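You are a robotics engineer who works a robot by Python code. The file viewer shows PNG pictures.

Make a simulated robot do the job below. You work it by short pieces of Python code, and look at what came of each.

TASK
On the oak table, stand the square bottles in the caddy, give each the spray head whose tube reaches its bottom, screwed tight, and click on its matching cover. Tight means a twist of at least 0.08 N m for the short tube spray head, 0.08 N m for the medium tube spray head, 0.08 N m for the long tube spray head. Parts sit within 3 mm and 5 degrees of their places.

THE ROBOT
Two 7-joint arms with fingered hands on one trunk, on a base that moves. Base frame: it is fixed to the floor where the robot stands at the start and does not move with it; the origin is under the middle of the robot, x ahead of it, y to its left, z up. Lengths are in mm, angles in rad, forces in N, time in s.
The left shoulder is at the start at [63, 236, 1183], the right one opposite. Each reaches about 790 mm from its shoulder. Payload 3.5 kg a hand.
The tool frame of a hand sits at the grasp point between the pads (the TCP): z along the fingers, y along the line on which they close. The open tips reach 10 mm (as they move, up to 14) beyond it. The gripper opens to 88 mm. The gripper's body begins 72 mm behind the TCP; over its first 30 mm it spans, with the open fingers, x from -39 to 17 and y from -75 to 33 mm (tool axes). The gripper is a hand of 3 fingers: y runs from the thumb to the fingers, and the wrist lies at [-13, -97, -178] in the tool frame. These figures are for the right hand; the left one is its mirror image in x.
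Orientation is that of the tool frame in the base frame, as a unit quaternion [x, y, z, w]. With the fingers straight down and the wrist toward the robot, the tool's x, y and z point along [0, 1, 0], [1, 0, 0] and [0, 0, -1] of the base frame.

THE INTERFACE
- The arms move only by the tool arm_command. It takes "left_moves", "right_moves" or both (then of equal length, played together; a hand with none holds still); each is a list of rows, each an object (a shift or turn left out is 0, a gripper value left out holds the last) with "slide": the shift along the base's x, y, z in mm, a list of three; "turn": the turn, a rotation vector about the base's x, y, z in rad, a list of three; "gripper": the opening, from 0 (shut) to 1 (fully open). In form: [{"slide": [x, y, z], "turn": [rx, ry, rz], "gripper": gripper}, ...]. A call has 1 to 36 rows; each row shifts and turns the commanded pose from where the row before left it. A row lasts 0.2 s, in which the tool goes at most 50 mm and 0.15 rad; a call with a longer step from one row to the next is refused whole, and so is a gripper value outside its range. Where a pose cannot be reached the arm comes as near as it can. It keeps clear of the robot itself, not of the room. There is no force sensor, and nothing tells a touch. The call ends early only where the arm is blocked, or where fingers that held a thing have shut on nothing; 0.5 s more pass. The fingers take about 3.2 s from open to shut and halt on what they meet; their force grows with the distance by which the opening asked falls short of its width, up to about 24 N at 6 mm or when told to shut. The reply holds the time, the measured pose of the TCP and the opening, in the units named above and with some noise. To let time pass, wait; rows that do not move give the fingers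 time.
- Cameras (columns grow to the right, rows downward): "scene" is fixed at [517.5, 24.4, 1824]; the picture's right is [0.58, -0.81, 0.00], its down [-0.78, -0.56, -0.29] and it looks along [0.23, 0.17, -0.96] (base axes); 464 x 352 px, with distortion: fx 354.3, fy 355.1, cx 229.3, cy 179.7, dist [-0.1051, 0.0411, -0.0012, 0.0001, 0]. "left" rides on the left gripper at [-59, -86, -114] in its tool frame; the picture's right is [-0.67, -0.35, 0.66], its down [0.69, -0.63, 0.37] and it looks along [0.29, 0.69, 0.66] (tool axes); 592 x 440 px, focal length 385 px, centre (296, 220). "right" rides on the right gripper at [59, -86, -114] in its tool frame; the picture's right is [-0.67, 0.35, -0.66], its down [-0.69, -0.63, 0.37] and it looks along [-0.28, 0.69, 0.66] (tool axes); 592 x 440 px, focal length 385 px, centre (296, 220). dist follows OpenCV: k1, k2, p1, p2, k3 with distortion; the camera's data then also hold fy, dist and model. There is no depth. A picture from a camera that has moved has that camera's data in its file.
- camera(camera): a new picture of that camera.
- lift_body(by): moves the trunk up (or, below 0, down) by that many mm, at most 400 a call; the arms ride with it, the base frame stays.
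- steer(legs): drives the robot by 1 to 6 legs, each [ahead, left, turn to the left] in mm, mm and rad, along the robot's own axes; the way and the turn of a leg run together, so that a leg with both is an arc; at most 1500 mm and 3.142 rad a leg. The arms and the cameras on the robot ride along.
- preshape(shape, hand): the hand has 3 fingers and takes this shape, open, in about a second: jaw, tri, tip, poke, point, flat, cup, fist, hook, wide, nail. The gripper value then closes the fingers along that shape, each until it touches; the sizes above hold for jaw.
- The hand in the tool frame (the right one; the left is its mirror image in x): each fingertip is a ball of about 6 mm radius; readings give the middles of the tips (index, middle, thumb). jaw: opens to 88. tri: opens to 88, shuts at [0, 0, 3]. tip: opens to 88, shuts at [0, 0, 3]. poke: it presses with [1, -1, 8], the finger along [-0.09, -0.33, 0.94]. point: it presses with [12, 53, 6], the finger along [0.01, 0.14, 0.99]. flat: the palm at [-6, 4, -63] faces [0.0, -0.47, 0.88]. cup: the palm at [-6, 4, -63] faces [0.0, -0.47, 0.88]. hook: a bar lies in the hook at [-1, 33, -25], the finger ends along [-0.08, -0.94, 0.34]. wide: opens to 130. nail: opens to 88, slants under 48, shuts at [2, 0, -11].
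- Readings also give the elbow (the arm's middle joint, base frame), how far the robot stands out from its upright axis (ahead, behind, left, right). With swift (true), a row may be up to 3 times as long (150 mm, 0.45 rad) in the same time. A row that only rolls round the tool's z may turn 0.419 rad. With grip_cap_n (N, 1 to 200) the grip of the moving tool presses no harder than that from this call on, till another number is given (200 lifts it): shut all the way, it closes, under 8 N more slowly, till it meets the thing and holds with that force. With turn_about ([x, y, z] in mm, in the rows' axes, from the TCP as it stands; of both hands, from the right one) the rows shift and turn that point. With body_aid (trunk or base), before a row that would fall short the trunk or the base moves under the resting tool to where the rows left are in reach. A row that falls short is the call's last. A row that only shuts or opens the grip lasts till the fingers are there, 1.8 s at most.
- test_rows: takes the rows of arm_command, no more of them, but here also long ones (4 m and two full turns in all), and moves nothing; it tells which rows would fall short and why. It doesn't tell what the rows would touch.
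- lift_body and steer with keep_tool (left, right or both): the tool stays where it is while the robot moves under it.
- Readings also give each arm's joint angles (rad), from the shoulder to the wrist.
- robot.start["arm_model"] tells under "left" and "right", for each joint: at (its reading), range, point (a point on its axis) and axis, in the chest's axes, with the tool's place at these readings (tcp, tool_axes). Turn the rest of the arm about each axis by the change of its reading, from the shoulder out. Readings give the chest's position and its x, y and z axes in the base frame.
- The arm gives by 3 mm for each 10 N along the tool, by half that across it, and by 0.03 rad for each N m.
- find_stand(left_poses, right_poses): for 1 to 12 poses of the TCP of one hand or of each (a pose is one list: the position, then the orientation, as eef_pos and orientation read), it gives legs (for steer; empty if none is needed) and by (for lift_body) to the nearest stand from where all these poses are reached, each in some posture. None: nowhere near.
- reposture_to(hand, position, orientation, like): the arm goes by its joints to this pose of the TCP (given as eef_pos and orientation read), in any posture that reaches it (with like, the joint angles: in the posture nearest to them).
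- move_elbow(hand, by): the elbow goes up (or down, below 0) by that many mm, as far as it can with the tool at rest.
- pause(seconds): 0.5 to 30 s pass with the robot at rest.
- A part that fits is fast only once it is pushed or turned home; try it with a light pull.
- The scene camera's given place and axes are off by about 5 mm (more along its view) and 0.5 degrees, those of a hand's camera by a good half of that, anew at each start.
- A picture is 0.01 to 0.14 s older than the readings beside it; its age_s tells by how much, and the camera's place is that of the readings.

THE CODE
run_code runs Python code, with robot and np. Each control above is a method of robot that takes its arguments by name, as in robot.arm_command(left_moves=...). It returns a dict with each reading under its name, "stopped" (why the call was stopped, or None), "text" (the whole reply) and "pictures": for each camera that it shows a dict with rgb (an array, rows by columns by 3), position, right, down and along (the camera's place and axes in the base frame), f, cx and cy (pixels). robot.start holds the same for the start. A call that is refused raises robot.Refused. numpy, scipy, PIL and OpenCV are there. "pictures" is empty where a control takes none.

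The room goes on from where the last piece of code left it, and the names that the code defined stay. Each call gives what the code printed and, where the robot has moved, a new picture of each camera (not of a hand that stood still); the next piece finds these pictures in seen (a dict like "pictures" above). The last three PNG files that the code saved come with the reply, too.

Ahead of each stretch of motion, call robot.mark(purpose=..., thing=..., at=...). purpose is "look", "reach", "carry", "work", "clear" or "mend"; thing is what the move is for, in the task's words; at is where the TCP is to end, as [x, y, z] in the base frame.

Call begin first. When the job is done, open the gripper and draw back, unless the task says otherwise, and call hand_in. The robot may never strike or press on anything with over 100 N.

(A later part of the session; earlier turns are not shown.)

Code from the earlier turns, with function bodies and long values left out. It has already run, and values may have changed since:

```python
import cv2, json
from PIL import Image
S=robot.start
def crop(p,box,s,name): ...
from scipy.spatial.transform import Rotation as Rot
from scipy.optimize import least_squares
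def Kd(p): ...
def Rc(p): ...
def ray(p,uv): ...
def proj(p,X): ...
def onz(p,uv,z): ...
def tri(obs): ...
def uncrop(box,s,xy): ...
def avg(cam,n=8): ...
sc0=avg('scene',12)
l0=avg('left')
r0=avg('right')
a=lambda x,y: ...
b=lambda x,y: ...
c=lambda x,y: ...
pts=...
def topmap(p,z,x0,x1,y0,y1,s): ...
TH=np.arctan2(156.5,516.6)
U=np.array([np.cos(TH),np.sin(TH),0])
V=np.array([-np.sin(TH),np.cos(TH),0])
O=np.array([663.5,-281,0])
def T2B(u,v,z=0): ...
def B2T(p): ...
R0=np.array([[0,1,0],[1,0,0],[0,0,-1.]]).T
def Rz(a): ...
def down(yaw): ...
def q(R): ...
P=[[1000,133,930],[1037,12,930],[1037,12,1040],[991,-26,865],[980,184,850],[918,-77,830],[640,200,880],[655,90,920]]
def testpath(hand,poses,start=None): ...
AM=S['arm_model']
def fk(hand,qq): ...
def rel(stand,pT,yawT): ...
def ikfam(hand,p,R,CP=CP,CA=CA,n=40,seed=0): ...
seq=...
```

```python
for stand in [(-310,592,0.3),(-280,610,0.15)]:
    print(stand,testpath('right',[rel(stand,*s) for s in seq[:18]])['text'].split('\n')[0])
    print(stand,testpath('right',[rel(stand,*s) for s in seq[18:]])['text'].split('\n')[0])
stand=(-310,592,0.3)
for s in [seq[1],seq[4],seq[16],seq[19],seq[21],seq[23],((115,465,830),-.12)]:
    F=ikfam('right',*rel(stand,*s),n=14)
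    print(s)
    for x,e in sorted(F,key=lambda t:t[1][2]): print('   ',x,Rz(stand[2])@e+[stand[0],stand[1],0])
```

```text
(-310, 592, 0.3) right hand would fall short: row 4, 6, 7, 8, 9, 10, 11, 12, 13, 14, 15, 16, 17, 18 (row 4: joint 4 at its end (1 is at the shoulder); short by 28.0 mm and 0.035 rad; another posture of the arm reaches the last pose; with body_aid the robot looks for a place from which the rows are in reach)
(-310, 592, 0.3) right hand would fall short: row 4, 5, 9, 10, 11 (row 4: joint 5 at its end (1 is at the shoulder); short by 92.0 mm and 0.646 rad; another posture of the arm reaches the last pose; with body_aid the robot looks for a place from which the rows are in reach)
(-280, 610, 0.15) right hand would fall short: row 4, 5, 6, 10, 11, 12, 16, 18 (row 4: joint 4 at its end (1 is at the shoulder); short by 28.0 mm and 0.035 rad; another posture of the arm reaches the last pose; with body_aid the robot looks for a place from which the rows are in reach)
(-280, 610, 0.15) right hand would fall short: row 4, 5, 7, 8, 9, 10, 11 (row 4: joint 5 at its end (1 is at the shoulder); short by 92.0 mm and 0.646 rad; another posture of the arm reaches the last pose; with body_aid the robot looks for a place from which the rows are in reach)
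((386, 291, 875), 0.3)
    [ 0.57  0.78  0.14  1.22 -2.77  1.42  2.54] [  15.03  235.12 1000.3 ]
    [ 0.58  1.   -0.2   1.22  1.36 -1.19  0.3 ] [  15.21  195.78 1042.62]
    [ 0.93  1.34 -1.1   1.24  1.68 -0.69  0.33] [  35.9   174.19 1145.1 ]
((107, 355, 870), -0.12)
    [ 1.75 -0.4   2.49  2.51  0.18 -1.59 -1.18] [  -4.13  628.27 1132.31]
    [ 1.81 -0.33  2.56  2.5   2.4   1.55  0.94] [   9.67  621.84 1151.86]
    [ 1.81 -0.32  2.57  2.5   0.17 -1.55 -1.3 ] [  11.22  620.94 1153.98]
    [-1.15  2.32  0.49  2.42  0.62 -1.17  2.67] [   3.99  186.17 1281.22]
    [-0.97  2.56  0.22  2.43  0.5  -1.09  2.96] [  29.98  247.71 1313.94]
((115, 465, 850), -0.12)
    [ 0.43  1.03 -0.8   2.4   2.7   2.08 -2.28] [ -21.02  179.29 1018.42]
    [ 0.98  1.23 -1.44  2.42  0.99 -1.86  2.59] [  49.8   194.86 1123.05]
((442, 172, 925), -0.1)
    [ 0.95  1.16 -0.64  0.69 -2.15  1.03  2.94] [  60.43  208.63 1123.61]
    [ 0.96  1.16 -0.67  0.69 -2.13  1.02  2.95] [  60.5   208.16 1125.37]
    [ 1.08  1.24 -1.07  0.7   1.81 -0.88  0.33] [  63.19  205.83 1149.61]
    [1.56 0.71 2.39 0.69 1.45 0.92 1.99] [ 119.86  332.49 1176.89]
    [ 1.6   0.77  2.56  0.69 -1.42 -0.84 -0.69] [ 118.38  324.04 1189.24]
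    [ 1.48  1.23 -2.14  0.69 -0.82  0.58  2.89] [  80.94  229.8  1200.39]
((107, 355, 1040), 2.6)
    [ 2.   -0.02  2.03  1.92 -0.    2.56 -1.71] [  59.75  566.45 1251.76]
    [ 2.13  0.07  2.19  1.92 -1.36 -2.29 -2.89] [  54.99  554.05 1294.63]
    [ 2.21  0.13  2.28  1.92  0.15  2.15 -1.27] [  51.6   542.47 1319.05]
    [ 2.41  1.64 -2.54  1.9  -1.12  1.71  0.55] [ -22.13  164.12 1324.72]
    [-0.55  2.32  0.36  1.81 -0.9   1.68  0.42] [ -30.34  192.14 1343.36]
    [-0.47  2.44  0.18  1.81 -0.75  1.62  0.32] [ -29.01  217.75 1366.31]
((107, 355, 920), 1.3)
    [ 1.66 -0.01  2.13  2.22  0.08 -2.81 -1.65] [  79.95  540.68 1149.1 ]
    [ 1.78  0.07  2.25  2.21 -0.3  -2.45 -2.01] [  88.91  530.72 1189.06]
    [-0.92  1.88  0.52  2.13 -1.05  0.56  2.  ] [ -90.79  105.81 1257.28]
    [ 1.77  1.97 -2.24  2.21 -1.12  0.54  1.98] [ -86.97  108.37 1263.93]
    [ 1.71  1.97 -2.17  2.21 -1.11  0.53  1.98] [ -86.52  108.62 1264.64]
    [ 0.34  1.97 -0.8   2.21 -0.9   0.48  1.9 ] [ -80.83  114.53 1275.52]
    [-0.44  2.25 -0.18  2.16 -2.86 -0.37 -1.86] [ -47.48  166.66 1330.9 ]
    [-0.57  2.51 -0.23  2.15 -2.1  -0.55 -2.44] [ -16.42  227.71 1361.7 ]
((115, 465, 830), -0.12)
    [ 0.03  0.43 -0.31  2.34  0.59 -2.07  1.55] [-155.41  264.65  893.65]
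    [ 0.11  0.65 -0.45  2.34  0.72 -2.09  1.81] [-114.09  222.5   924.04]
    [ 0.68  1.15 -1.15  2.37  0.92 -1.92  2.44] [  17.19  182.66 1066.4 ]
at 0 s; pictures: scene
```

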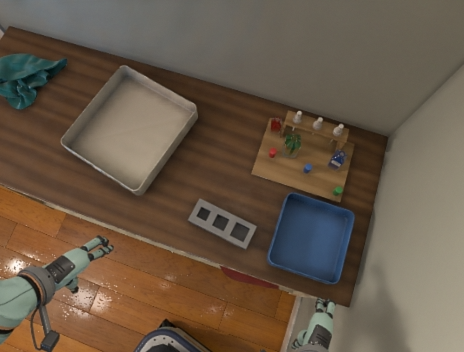

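```python
import time
class Arm:
    def __init__(s,hand):
        m=AM[hand]; s.P=np.array(m['point']); s.A=np.array(m['axis']); s.A/=np.linalg.norm(s.A,axis=1)[:,None]
        s.q0=np.array(m['at']); s.rg=np.array(m['range']); s.tcp=np.array(m['tcp']); 
        u,_,v=np.linalg.svd(np.array(m['tool_axes']).T); s.RT=u@v
        s.K=np.array([[[0,-a[2],a[1]],[a[2],0,-a[0]],[-a[1],a[0],0]] for a in s.A]); s.K2=s.K@s.K
    def fk(s,Q):
        n=len(Q); R=np.tile(np.eye(3),(n,1,1)); t=np.zeros((n,3)); ps=[];ax=[]
        for i in range(7):
            ps.append(R@s.P[i]+t); ax.append(R@s.A[i]); d=Q[:,i]-s.q0[i]
            Ri=np.eye(3)+np.sin(d)[:,None,None]*s.K[i]+(1-np.cos(d))[:,None,None]*s.K2[i]
            R=R@Ri; t=ps[-1]-R@s.P[i]
        return R@s.tcp+t,R@s.RT,np.stack(ps,1),np.stack(ax,1)
    def ik(s,p,R,Q,it=40,CP=CP,CA=CA):
        pc=CA.T@(np.array(p)-CP); Rc_=CA.T@R; Q=Q.copy()
        for k in range(it):
            t,RR,ps,ax=s.fk(Q)
            e=np.c_[(pc-t)/250,Rot.from_matrix(Rc_@RR.transpose(0,2,1)).as_rotvec()]
            J=np.concatenate([np.cross(ax,t[:,None]-ps)/250,ax],2).transpose(0,2,1)
            dq=(J.transpose(0,2,1)@np.linalg.solve(J@J.transpose(0,2,1)+1e-3*np.eye(6),e[...,None]))[...,0]
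            dq*=np.minimum(1,0.5/(np.abs(dq).max(1)+1e-9))[:,None]
            Q=np.clip(Q+dq,s.rg[:,0],s.rg[:,1])
        ok=np.linalg.norm(e,axis=1)<2e-3
        return Q[ok],(ps[ok,3]@CA.T+CP)
RA=Arm('right');LA=Arm('left');rng=np.random.default_rng(0)
def fam(arm,stand,pT,yaw,n=300,R=None):
    p,RR=rel(stand,pT,yaw)
    Q=rng.uniform(arm.rg[:,0],arm.rg[:,1],(n,7)); Q[:,2]=rng.uniform(-2.5,.8,n);Q[:,0]=rng.uniform(0,2.2,n)
    Q,E=arm.ik(p,RR,Q)
    E=E@Rz(stand[2]).T+[stand[0],stand[1],0]
    return Q,E
t0=time.time()
stand=(-320,570,0.25)
for pT in [(107,355,920),(115,465,890)]:
  for yaw in np.arange(-1,3.3,.5):
    Q,E=fam(RA,stand,pT,yaw)
    for zt in (1050,1150,1280):
        k=(Q[:,2]<1)&(Q[:,5]<0)&(E[:,1]<400)&(abs(E[:,2]-zt)<30)&(Q[:,0]>0)
        if k.any():
            i=np.argmin(np.where(k,abs(E[:,2]-zt),1e9)); print(pT,yaw,Q[i],E[i].round())
print(time.time()-t0)
```

```text
(107, 355, 920) -1.0 [ 1.05  1.31 -1.19  2.39  1.96 -2.54 -2.72] [  19.  149. 1154.]
(107, 355, 920) -1.0 [ 1.68  1.31 -1.94  2.39  1.72 -1.98 -2.88] [  43.  187. 1251.]
(107, 355, 920) -0.5 [ 0.42  1.2  -0.52  2.5   1.49 -2.43  2.69] [ -54.  113. 1066.]
(107, 355, 920) -0.5 [ 0.77  1.43 -0.97  2.51  1.41 -2.12  2.76] [ -25.  111. 1150.]
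(107, 355, 920) -0.5 [ 1.87  1.41 -2.25  2.51  1.2  -1.63  2.92] [  19.  169. 1281.]
(107, 355, 920) 0.0 [ 0.08  1.18 -0.17  2.51  1.16 -1.84  1.73] [-117.   89. 1051.]
(107, 355, 920) 0.5 [ 2.07  1.78 -2.57  2.44  0.61 -0.65  1.55] [ -72.   99. 1280.]
(107, 355, 920) 1.0 [ 2.09  1.8  -2.57  2.27  1.5  -0.29  0.07] [ -78.   96. 1279.]
(107, 355, 920) 1.5 [ 0.09  1.18  0.02  2.07  2.11 -1.52 -0.35] [-115.   87. 1058.]
(107, 355, 920) 1.5 [ 0.15  1.49 -0.24  2.08  2.18 -1.12 -0.56] [-100.   70. 1142.]
(107, 355, 920) 1.5 [ 1.99  1.7  -2.45  2.1   2.61 -0.56 -1.21] [ -51.  111. 1282.]
(107, 355, 920) 2.0 [ 0.31  1.16 -0.15  1.91  2.42 -1.87 -0.64] [ -72.  106. 1058.]
(107, 355, 920) 2.0 [ 0.54  1.5  -0.63  1.93  2.5  -1.41 -0.98] [ -56.   90. 1155.]
(107, 355, 920) 2.0 [ 1.9   1.56 -2.34  1.93  2.86 -0.95 -1.57] [ -15.  136. 1282.]
(107, 355, 920) 2.5 [ 0.51  1.11 -0.32  1.8   2.69 -2.29 -0.77] [ -33.  133. 1058.]
(107, 355, 920) 2.5 [ 0.82  1.41 -0.87  1.82  2.66 -1.79 -1.19] [ -16.  117. 1152.]
(107, 355, 920) 2.5 [ 1.74  1.45 -2.09  1.82  2.85 -1.34 -1.68] [  13.  155. 1263.]
(107, 355, 920) 3.0 [ 1.    1.31 -1.04  1.78  2.75 -2.11 -1.35] [  15.  145. 1153.]
(107, 355, 920) 3.0 [ 1.75  1.32 -2.06  1.78  2.81 -1.6  -1.86] [  39.  185. 1261.]
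(115, 465, 890) -1.0 [ 1.4   0.91 -1.56  2.15  2.02 -2.42 -2.55] [  90.  270. 1159.]
(115, 465, 890) -1.0 [ 1.83  0.82 -2.05  2.14  1.86 -1.81 -2.75] [  96.  327. 1256.]
(115, 465, 890) 0.0 [ 0.69  1.05 -0.89  2.4   1.13 -2.05  2.21] [  -2.  166. 1050.]
(115, 465, 890) 0.0 [ 1.17  1.2  -1.45  2.41  1.09 -1.78  2.43] [  43.  178. 1150.]
(115, 465, 890) 0.0 [ 1.9   1.03 -2.29  2.4   0.94 -1.38  2.78] [  76.  267. 1279.]
(115, 465, 890) 0.5 [ 0.49  1.13 -0.66  2.38  1.04 -1.51  1.38] [ -40.  131. 1051.]
(115, 465, 890) 0.5 [ 0.97  1.36 -1.25  2.4   0.9  -1.24  1.65] [   4.  134. 1150.]
(115, 465, 890) 0.5 [ 1.91  1.2  -2.37  2.38  0.51 -0.94  2.25] [  54.  219. 1284.]
(115, 465, 890) 1.0 [ 0.41  1.16 -0.52  2.26  1.33 -1.21  0.57] [ -54.  119. 1054.]
(115, 465, 890) 1.0 [ 0.98  1.44 -1.25  2.28  1.12 -0.76  0.78] [  -9.  121. 1170.]
(115, 465, 890) 1.0 [ 1.86  1.33 -2.33  2.27  0.42 -0.41  1.51] [  33.  184. 1277.]
(115, 465, 890) 1.5 [ 0.48  1.12 -0.5   2.08  1.81 -1.28 -0.14] [ -41.  130. 1052.]
(115, 465, 890) 1.5 [ 0.88  1.39 -1.08  2.1   1.84 -0.82 -0.26] [  -8.  124. 1150.]
(115, 465, 890) 1.5 [ 1.9   1.29 -2.37  2.09  2.6  -0.18 -1.14] [  40.  196. 1284.]
(115, 465, 890) 2.0 [ 0.61  1.04 -0.55  1.9   2.18 -1.61 -0.56] [ -12.  159. 1046.]
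(115, 465, 890) 2.0 [ 1.04  1.3  -1.19  1.91  2.31 -1.11 -0.87] [  20.  150. 1151.]
(115, 465, 890) 2.0 [ 1.81  1.23 -2.23  1.91  2.86 -0.67 -1.51] [  54.  210. 1268.]
(115, 465, 890) 2.5 [ 0.77  0.95 -0.65  1.74  2.44 -1.99 -0.8 ] [  20.  195. 1048.]
(115, 465, 890) 2.5 [ 1.18  1.17 -1.3   1.75  2.55 -1.48 -1.19] [  50.  187. 1152.]
(115, 465, 890) 3.0 [ 0.9   0.85 -0.76  1.64  2.68 -2.41 -0.92] [  44.  231. 1053.]
(115, 465, 890) 3.0 [ 1.29  1.04 -1.38  1.65  2.66 -1.82 -1.4 ] [  73.  228. 1153.]
1.3398947715759277
at 0 s; pictures: none, as the robot has not moved
```

```python
def gam(p,g=0.7):
    im=p['rgb'] if isinstance(p,dict) else p
    return (255*(im/255.)**g).astype(np.uint8)
crop(gam(l0),(290,0,420,110),9,'a.png')
crop(gam(r0),(90,0,290,130),6,'b.png')
crop(gam(l0),(380,80,535,230),7,'c.png')
```

```text
at 0 s; pictures: a.png, b.png, c.png
```

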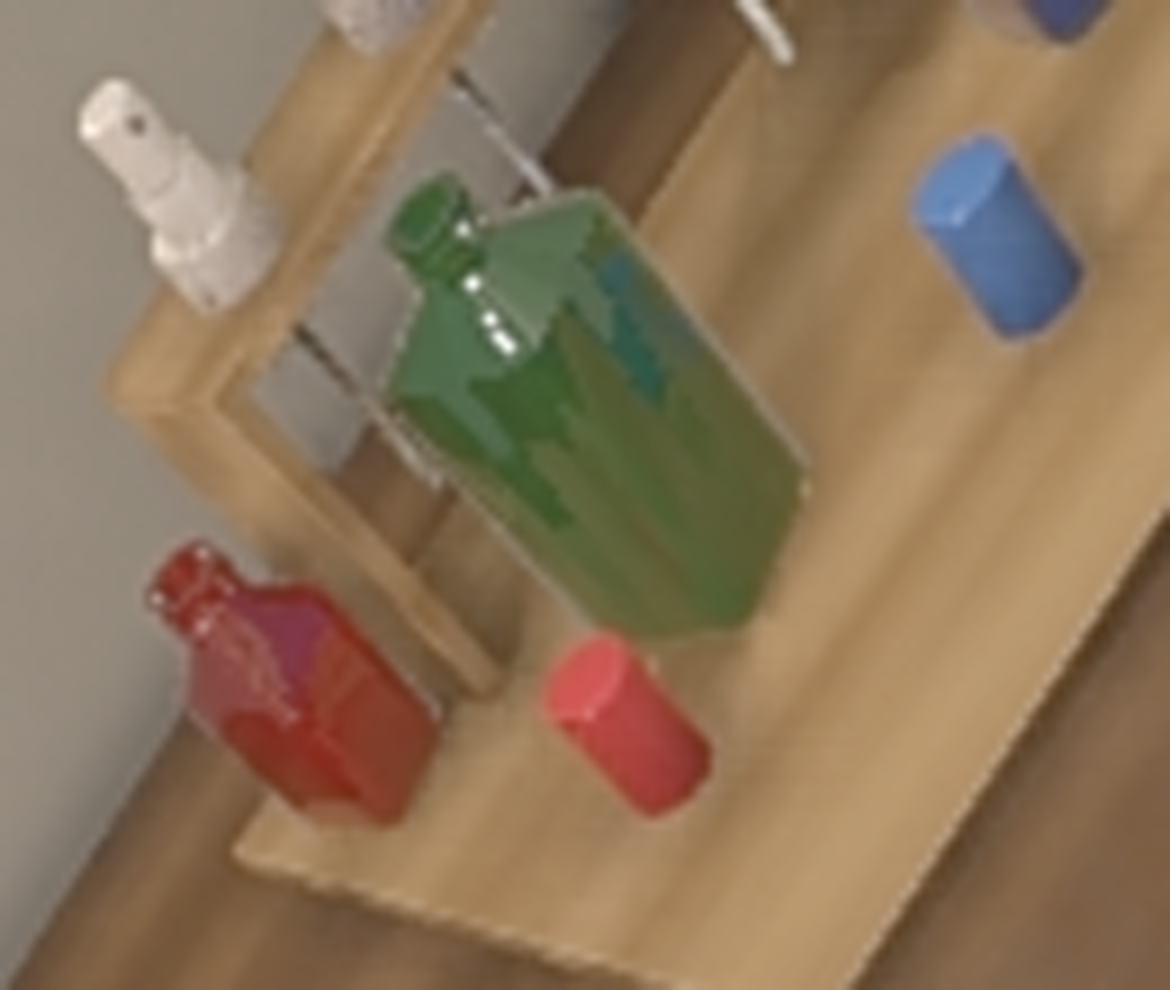

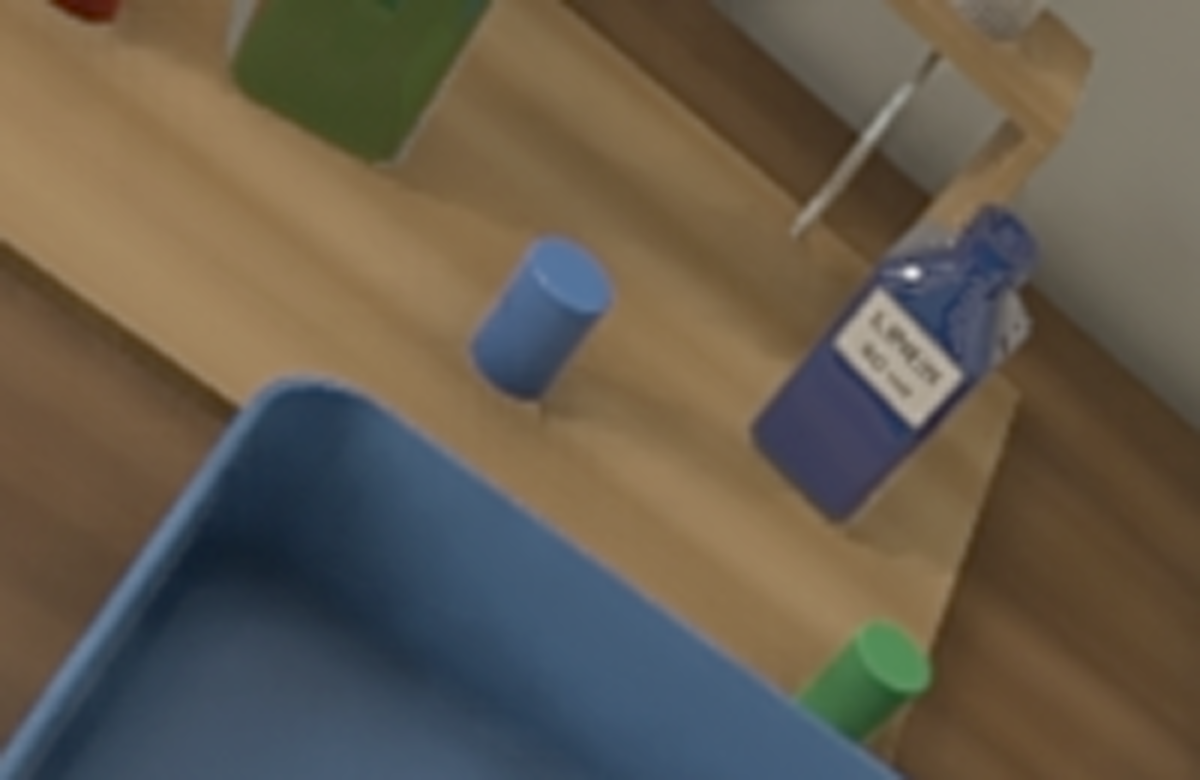

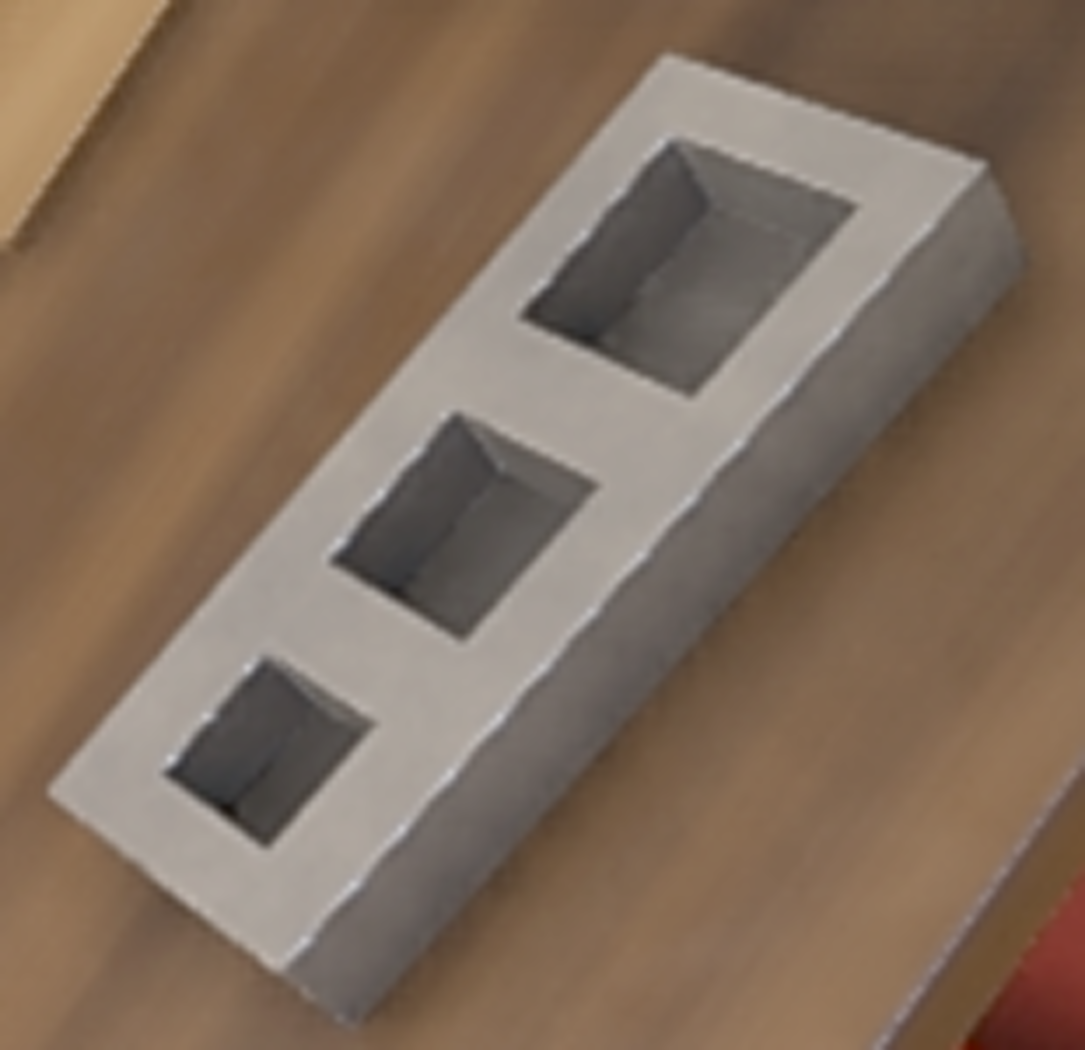

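```python
A1=lambda x,y:uncrop((290,0),9,(x,y));B1=lambda x,y:uncrop((90,0),6,(x,y));C1=lambda x,y:uncrop((380,80),7,(x,y))
cadL0={'o':[(47,793),(285,975),(989,163),(666,52)],'s':[(163,772),(268,850),(378,721),(267,655)],'m':[(329,559),(464,641),(599,485),(457,411)],'l':[(519,317),(694,398),(857,207),(675,138)]}
for k,v in cadL0.items():
    X=np.array([B2T(onz(l0,C1(*p),830)) for p in v]); d=np.roll(X,-1,0)-X
    print(k,X.mean(0),np.linalg.norm(d,axis=1),np.arctan2(d[:,1],d[:,0])%(np.pi/2)-np.pi/2)
def edge(p,u1,u2,z):
    X=B2T(onz(p,u1,z));Y=B2T(onz(p,u2,z));d=X-Y; print(X,Y,np.linalg.norm(d),np.arctan2(d[1],d[0])-np.pi/2)
edge(l0,A1(395,828),A1(445,720),806);edge(l0,A1(735,632),A1(812,485),806)
edge(r0,B1(228,75),B1(385,168),806);edge(r0,B1(748,435),B1(838,527),806)
def atcol(p,uv,xy):
    o,v=ray(p,uv); t=((np.array(xy[:2])-o[:2])@v[:2])/(v[:2]@v[:2]); X=o+t*v; return X[2],np.linalg.norm(X[:2]-xy[:2])
print('tube1',atcol(l0,A1(440,487),T2B(442,299)),'collar bottom',atcol(l0,A1(235,265),T2B(442,299)),'collar top',atcol(l0,A1(197,218),T2B(442,299)),atcol(l0,A1(103,105),T2B(442,299)))
print('tube3',tri([(l0,A1(790,60)),(r0,B1(795,237))]),B2T(tri([(l0,A1(790,60)),(r0,B1(795,237))])[0]))
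D1=lambda x,y:uncrop((245,95),9,(x,y))
for uv,v in [((432,320),299),((610,355),239),((760,440),180)]: print(atcol(sc0,D1(*uv),T2B(442,v)))
for k in ['redneck','greenneck','blueneck','redcov','bluecov','greencov']: print(k,B2T(tri(pts[k])[0]))
```

```text
o [108.4  413.62 830.  ] [ 72.16 183.74  71.94 183.65] [-0.15 -0.14 -0.14 -0.14]
s [117.59 472.54 830.  ] [31.44 31.26 30.32 30.08] [-0.16 -0.14 -0.12 -0.18]
m [109.57 418.29 830.  ] [36.89 36.41 36.42 36.37] [-0.16 -0.15 -0.16 -0.16]
l [100.38 358.4  830.  ] [43.   42.29 41.76 42.39] [-0.15 -0.14 -0.15 -0.17]
[431.95 362.86 806.  ] [437.91 336.09 806.  ] 27.42325932404155 0.2187284113441743
[368.56 304.4  806.  ] [373.36 269.89 806.  ] 34.83653400276733 0.13827985318016855
[372.24 304.33 806.  ] [380.62 268.11 806.  ] 37.17871318137394 0.2275476610572016
[385.33 166.16 806.  ] [377.83 135.33 806.  ] 31.721849610367784 -0.2384533467690424
tube1 (np.float64(837.0007213581241), np.float64(1.3438946966381164)) collar bottom (np.float64(907.3324648825903), np.float64(2.444790117344339)) collar top (np.float64(920.2607962163211), np.float64(1.9019539517679152)) (np.float64(950.4686887175548), np.float64(1.0107522140564946))
tube3 (array([1036.34,   19.84,  820.7 ]), [1.8, 1.8]) [444.05 179.82 820.7 ]
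(np.float64(835.7135664276831), np.float64(0.7850806829636047))
(np.float64(850.4092050649606), np.float64(0.314126118421144))
(np.float64(824.0551796888889), np.float64(0.8556386669403727))
redneck [437.26 353.19 882.25]
greenneck [386.76 291.66 910.86]
blueneck [387.19 149.17 898.19]
redcov [358.2  337.08 838.9 ]
bluecov [343.12 224.09 841.19]
greencov [302.68 121.47 843.74]
at 0 s; pictures: none, as the robot has not moved
```

```python
stand=(-312,597,0.3)
g=T2B(stand[0],stand[1]); th=TH+stand[2]
tw=Rz(-th/2)@(g-np.array([0.8,-0.9,0]))*(th/2)/np.sin(th/2)
print(g,th,tw)
robot.mark(purpose='reach',thing='square bottles',at=(g+Rz(th)@np.array(S['right_eef_pos'])).tolist())
last=robot.steer(legs=[[float(tw[0]),float(tw[1]),float(th)]])
print(last['text'])
print(B2T(list(last['robot x, y, heading'][:2])+[0]),last['robot x, y, heading'][2]-TH)
rr=[robot.camera(camera='right') for _ in range(5)]
print(rr[0].keys()); print([r['pictures']['right']['position'] for r in rr])
```

```text
[191.81 199.9    0.  ] 0.5941539754096516 [245.01 138.11   0.  ]
time: 3.4
left_eef_pos: [376.9, 632.3, 1152.1]
left_orientation: [0.471, 0.882, -0.003, 0.001]
left_gripper_width: 87.4
left_shape: jaw
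left_fingertips: [[-4.5, 49.1, 2.2], [9.3, 50.3, 2.7], [0.0, -49.3, 1.5]]
left_joint angles: [1.271, 1.634, -0.553, 2.37, 2.101, -1.831, 1.698]
left_elbow: [41.6, 715.0, 1256.7]
right_eef_pos: [730.4, 387.5, 1092.1]
right_orientation: [0.473, 0.881, -0.003, 0.001]
right_gripper_width: 87.6
right_shape: jaw
right_fingertips: [[5.1, 49.1, 2.1], [-9.8, 49.5, 2.7], [-0.5, -50.1, 1.0]]
right_joint angles: [1.126, -0.194, 0.312, 1.819, 0.855, -2.806, 1.124]
right_elbow: [521.3, 257.4, 1026.3]
trunk travel left (down, up): [-252.0, 203.0]
robot x, y, heading: [192.9, 202.1, 0.586]
stands out: [614.0, 262.0, 579.0, 315.0]
chest position: [198.4, 206.2, 1176.3]
chest axes: [[0.8263, 0.5517, -0.1133], [-0.5555, 0.8315, -0.0021], [0.093, 0.0647, 0.9936]]
[-310.32  598.79    0.  ] 0.29184602459034836
dict_keys(['stopped', 'text', 'taken', 'pictures'])
[array([ 626.2,  388.4, 1205.7]), array([ 626.2,  388.4, 1205.7]), array([ 626.2,  388.4, 1205.7]), array([ 626.2,  388.4, 1205.7]), array([ 626.2,  388.4, 1205.7])]
at 3 s; pictures: scene, right, left
```

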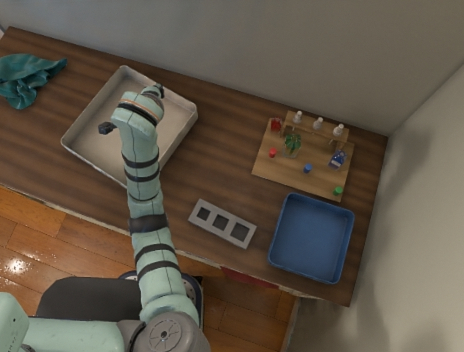

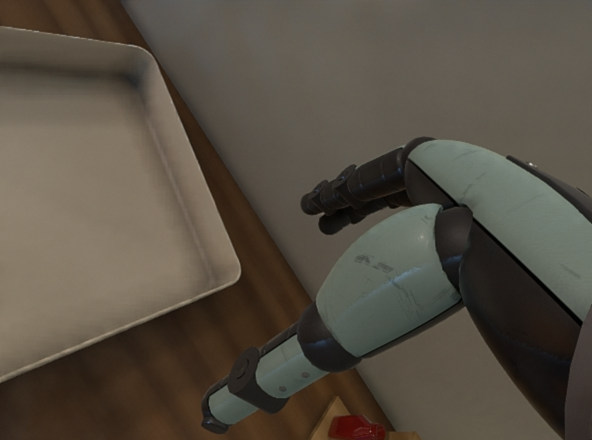

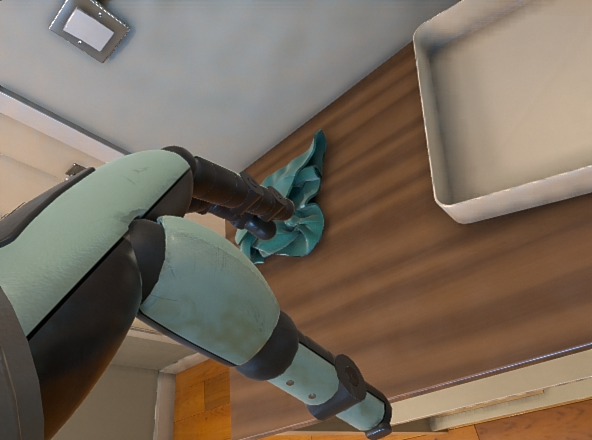

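```python
RT=Rz(TH)
def pose(u,v,z,yaw): return T2B(u,v,z),down(TH+yaw)
def meas(hand,r=None):
    r=r or last
    return np.array(r[hand+'_eef_pos'],float),Rot.from_quat(r[hand+'_orientation']).as_matrix()
def yawT(R): y=RT.T@R[:,1]; return np.arctan2(y[1],y[0])
def show(r=None):
    r=r or last
    print('t',r['time'],'stopped',r['stopped'],'chest',B2T(r['chest position']))
    for h in ('right','left'):
        p,R=meas(h,r); print(h,B2T(p),'yaw %.3f'%yawT(R),'tilt(mrad)',1000*(RT.T@R[:,2])[:2],'w',r[h+'_gripper_width'],'elbow',B2T(r[h+'_elbow']).round(),'q',np.array(r[h+'_joint angles']))
    print('tips',r['right_fingertips'])
def famB(arm,p,R,n=300):
    Q=rng.uniform(arm.rg[:,0],arm.rg[:,1],(n,7)); Q[:,2]=rng.uniform(-2.5,.8,n);Q[:,0]=rng.uniform(0,2.2,n)
    Q,E=arm.ik(p,R,Q,CP=np.array(last['chest position']),CA=np.array(last['chest axes']).T)
    return Q,np.array([B2T(e) for e in E])
MOUNT={}
for h in ('left','right'):
    p,R=meas(h,S); c=S['pictures'][h]; MOUNT[h]=(R.T@(c['position']-p),R.T@Rc(c)); print(MOUNT[h][0],MOUNT[h][1].T.round(4).tolist())
    p,R=meas(h,last); c=seen[h]; print(R.T@(c['position']-p),(R.T@Rc(c)).T.round(4).tolist())
def vcam(h,p,R):
    t,M=MOUNT[h]; C=R@M
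    return dict(position=p+R@t,right=C[:,0],down=C[:,1],along=C[:,2],f=384.6,cx=296.,cy=220.)
r1=avg('right');l1=avg('left');sc1=avg('scene');st1=last
OBJ=dict(red=(437,353,882),redb=(437,353,806),green=(387,292,911),greenb=(387,292,806),blue=(387,149,898),blueb=(387,149,806),h1=(442,299,950),h2=(442,239,950),h3=(442,180,950),rc=(358,337,840),bc=(343,224,840),gc=(303,121,840))
for pp in [(335,170,1000,-.55),(350,160,990,-.6)]:
    c=vcam('right',*pose(*pp)); print({k:proj(c,T2B(*v))[0].round().tolist() for k,v in OBJ.items()})
Q,E=famB(RA,*pose(350,160,990,-.6))
k=(Q[:,5]<0)&(Q[:,2]<.5)&(Q[:,0]>0)
for i in np.argsort(E[k][:,2])[::4]: print(Q[k][i],E[k][i].round())
```

```text
[ -59.19  -86.16 -114.53] [[-0.6689, -0.3483, 0.6567], [0.6858, -0.6299, 0.3645], [0.2867, 0.6942, 0.6602]]
[ -58.5   -87.91 -113.95] [[-0.6688, -0.349, 0.6564], [0.6862, -0.6296, 0.3643], [0.2862, 0.6941, 0.6606]]
[  57.98  -86.42 -112.72] [[-0.6718, 0.3481, -0.6539], [-0.6847, -0.6286, 0.3688], [-0.2826, 0.6955, 0.6606]]
[  57.8   -86.85 -113.49] [[-0.6689, 0.3501, -0.6558], [-0.6877, -0.6264, 0.367], [-0.2824, 0.6964, 0.6597]]
{'red': [-234.0, 62.0], 'redb': [-199.0, 149.0], 'green': [-85.0, 177.0], 'greenb': [-85.0, 255.0], 'blue': [208.0, 255.0], 'blueb': [151.0, 290.0], 'h1': [-56.0, 12.0], 'h2': [103.0, 83.0], 'h3': [210.0, 130.0], 'rc': [-252.0, 273.0], 'bc': [42.0, 330.0], 'gc': [196.0, 400.0]}
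{'red': [-342.0, 73.0], 'redb': [-273.0, 170.0], 'green': [-154.0, 205.0], 'greenb': [-130.0, 283.0], 'blue': [197.0, 269.0], 'blueb': [139.0, 303.0], 'h1': [-134.0, 8.0], 'h2': [68.0, 85.0], 'h3': [193.0, 133.0], 'rc': [-342.0, 322.0], 'bc': [17.0, 360.0], 'gc': [192.0, 421.0]}
[ 0.6   0.84  0.41  1.4   0.9  -1.99  1.13] [  15.  221. 1022.]
[ 0.51  1.14  0.08  1.4   1.17 -1.8   1.33] [  -7.  164. 1076.]
[ 0.51  1.29 -0.11  1.4   1.28 -1.66  1.4 ] [ -13.  146. 1112.]
[ 0.54  1.4  -0.27  1.4   1.35 -1.55  1.43] [ -15.  139. 1139.]
[ 0.58  1.45 -0.37  1.4   1.38 -1.49  1.44] [ -16.  137. 1154.]
[ 0.61  1.48 -0.44  1.4   1.4  -1.46  1.45] [ -16.  136. 1163.]
[ 0.7   1.55 -0.61  1.41  1.44 -1.37  1.46] [ -16.  136. 1182.]
[ 0.79  1.59 -0.77  1.42  1.46 -1.31  1.47] [ -15.  137. 1197.]
[ 0.97  1.64 -1.02  1.42  1.49 -1.23  1.48] [ -13.  140. 1216.]
[ 1.22  1.66 -1.35  1.43  1.52 -1.14  1.49] [ -10.  145. 1235.]
[ 1.4   1.67 -1.59  1.43  1.53 -1.08  1.49] [  -8.  150. 1248.]
[ 1.73  1.65 -2.02  1.43  1.56 -0.97  1.5 ] [  -2.  160. 1270.]
[ 2.09  1.54 -2.57  1.41  1.64 -0.77  1.49] [  10.  185. 1303.]
[ 2.09  1.54 -2.57  1.41  1.64 -0.77  1.49] [  10.  185. 1303.]
[ 2.09  1.54 -2.57  1.41  1.64 -0.77  1.49] [  10.  185. 1303.]
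at 3 s; pictures: none, as the robot has not moved
```

```python
print(S['pictures']['right']['position'],r0['position'],seen['right']['position'],r1['position'])
for pp in [(310,215,1010,-.35),(300,190,1000,-.3),(290,200,990,-.35),(280,180,980,-.35)]:
    c=vcam('right',*pose(*pp)); print(pp,{k:proj(c,T2B(*v))[0].round().astype(int).tolist() for k,v in OBJ.items()})
```

```text
[ 462.6  -83.9 1205.9] [ 462.6  -83.9 1205.9] [ 626.2  388.4 1205.7] [ 626.2  388.4 1205.7]
(310, 215, 1010, -0.35) {'red': [4, 74], 'redb': [-12, 137], 'green': [87, 162], 'greenb': [46, 228], 'blue': [269, 262], 'blueb': [210, 291], 'h1': [133, 54], 'h2': [221, 113], 'h3': [289, 159], 'rc': [-45, 216], 'bc': [130, 301], 'gc': [238, 390]}
(300, 190, 1000, -0.3) {'red': [-12, 27], 'redb': [-25, 100], 'green': [65, 115], 'greenb': [28, 194], 'blue': [257, 239], 'blueb': [198, 273], 'h1': [118, 6], 'h2': [209, 75], 'h3': [281, 129], 'rc': [-72, 169], 'bc': [109, 271], 'gc': [220, 373]}
(290, 200, 990, -0.35) {'red': [-2, 17], 'redb': [-17, 92], 'green': [84, 104], 'greenb': [42, 186], 'blue': [273, 223], 'blueb': [212, 260], 'h1': [132, -9], 'h2': [224, 61], 'h3': [294, 114], 'rc': [-54, 163], 'bc': [130, 261], 'gc': [241, 356]}
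(280, 180, 980, -0.35) {'red': [-31, -30], 'redb': [-41, 57], 'green': [58, 59], 'greenb': [21, 156], 'blue': [262, 196], 'blueb': [200, 238], 'h1': [109, -61], 'h2': [208, 19], 'h3': [283, 79], 'rc': [-86, 122], 'bc': [111, 232], 'gc': [229, 334]}
at 3 s; pictures: none, as the robot has not moved
```

```python
p,R=pose(305,205,1010,-.42)
robot.mark(purpose='reach',thing='blue square bottle',at=T2B(387,149,892).tolist())
last=robot.reposture_to(hand='right',position=p.tolist(),orientation=q(R),like=[0.55,1.35,-0.2,1.65,1.3,-1.6,1.4])
CMD={'right':(p,R),'left':meas('left')}
show()
r2=avg('right');st2=last
print(r2['position'],seen['right']['position'],vcam('right',*meas('right'))['position'],vcam('right',p,R)['position'])
crop(gam(r2),(0,0,360,440),3,'a.png')
```

```text
t 6.6 stopped None chest [-305.02  598.02 1174.  ]
right [ 305.54  204.92 1009.2 ] yaw -0.420 tilt(mrad) [ 0.83 -1.82] w 87.6 elbow [ -51.  113. 1160.] q [ 0.31  1.52 -0.08  1.71  1.46 -1.55  1.45]
left [  -9.79  953.08 1154.1 ] yaw 0.296 tilt(mrad) [-1.41 -1.42] w 87.4 elbow [-306. 1136. 1256.] q [ 1.28  1.64 -0.55  2.37  2.11 -1.84  1.7 ]
tips [[5.1, 49.1, 2.1], [-9.8, 49.5, 2.7], [-0.5, -50.1, 1.0]]
[ 817.9   72.2 1123.3] [ 626.2  388.4 1205.7] [ 817.9    72.25 1121.71] [ 817.51   71.99 1122.72]
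at 7 s; pictures: scene, right, left, a.png
```

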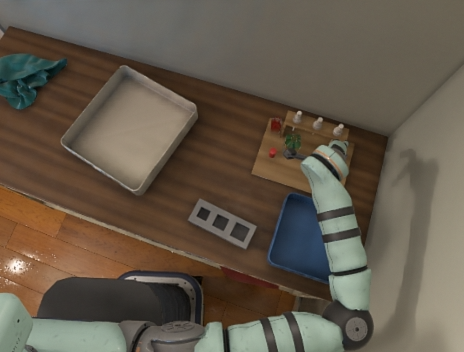

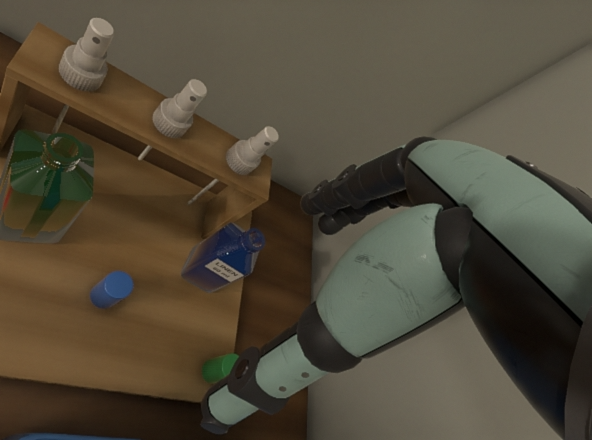

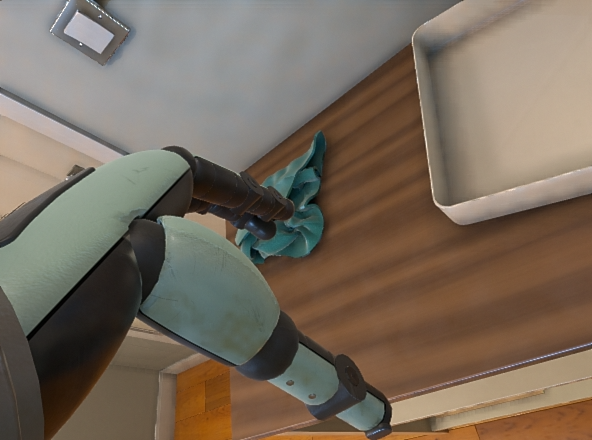

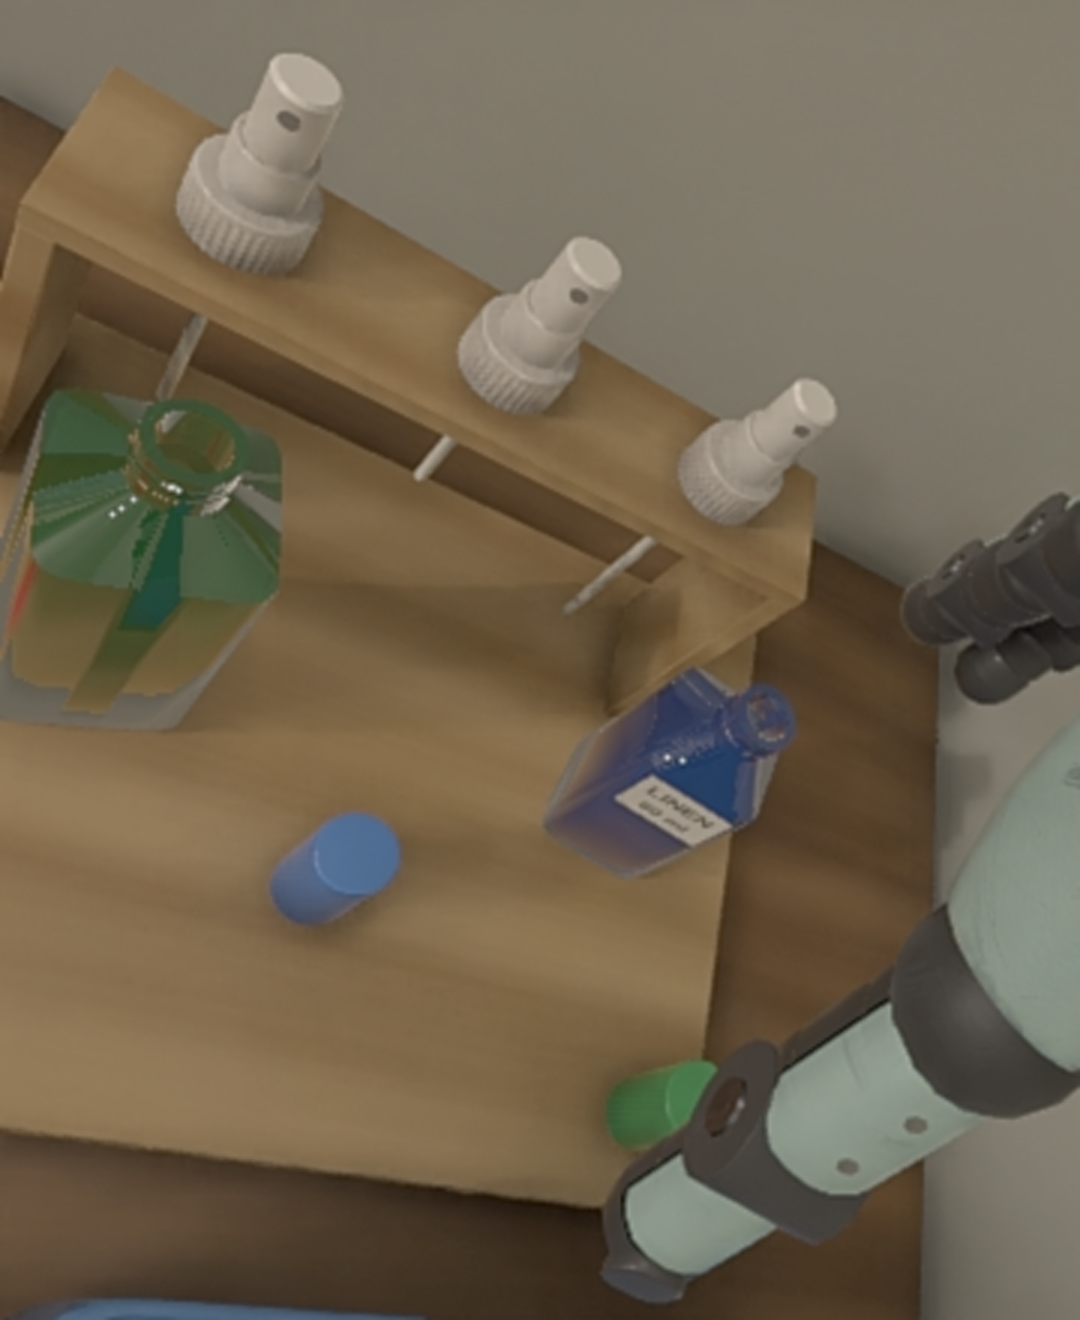

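```python
crop(gam(r2,.55),(175,180,365,300),6,'a.png')
crop(gam(r2,.55),(185,340,285,440),9,'b.png')
im=np.vstack([cv2.resize(gam(l1,.6)[170:250,220:330],None,fx=8,fy=8,interpolation=cv2.INTER_CUBIC),cv2.resize(gam(l1,.6)[370:440,310:420],None,fx=8,fy=8,interpolation=cv2.INTER_CUBIC)])
Image.fromarray(im).save('c.png')
for h in ('right','left'):
    c=vcam(h,np.zeros(3),np.eye(3)); T=np.array(last[h+'_fingertips']); print(h,proj(c,T),384.6*6/((T-c['position'])@c['along']))
```

```text
right [[311.83 206.23]
 [331.18 227.18]
 [222.2  414.6 ]] [12.47 12.15 19.74]
left [[281.51 209.41]
 [263.21 227.52]
 [372.71 412.6 ]] [12.36 12.03 19.37]
at 7 s; pictures: a.png, b.png, c.png
```

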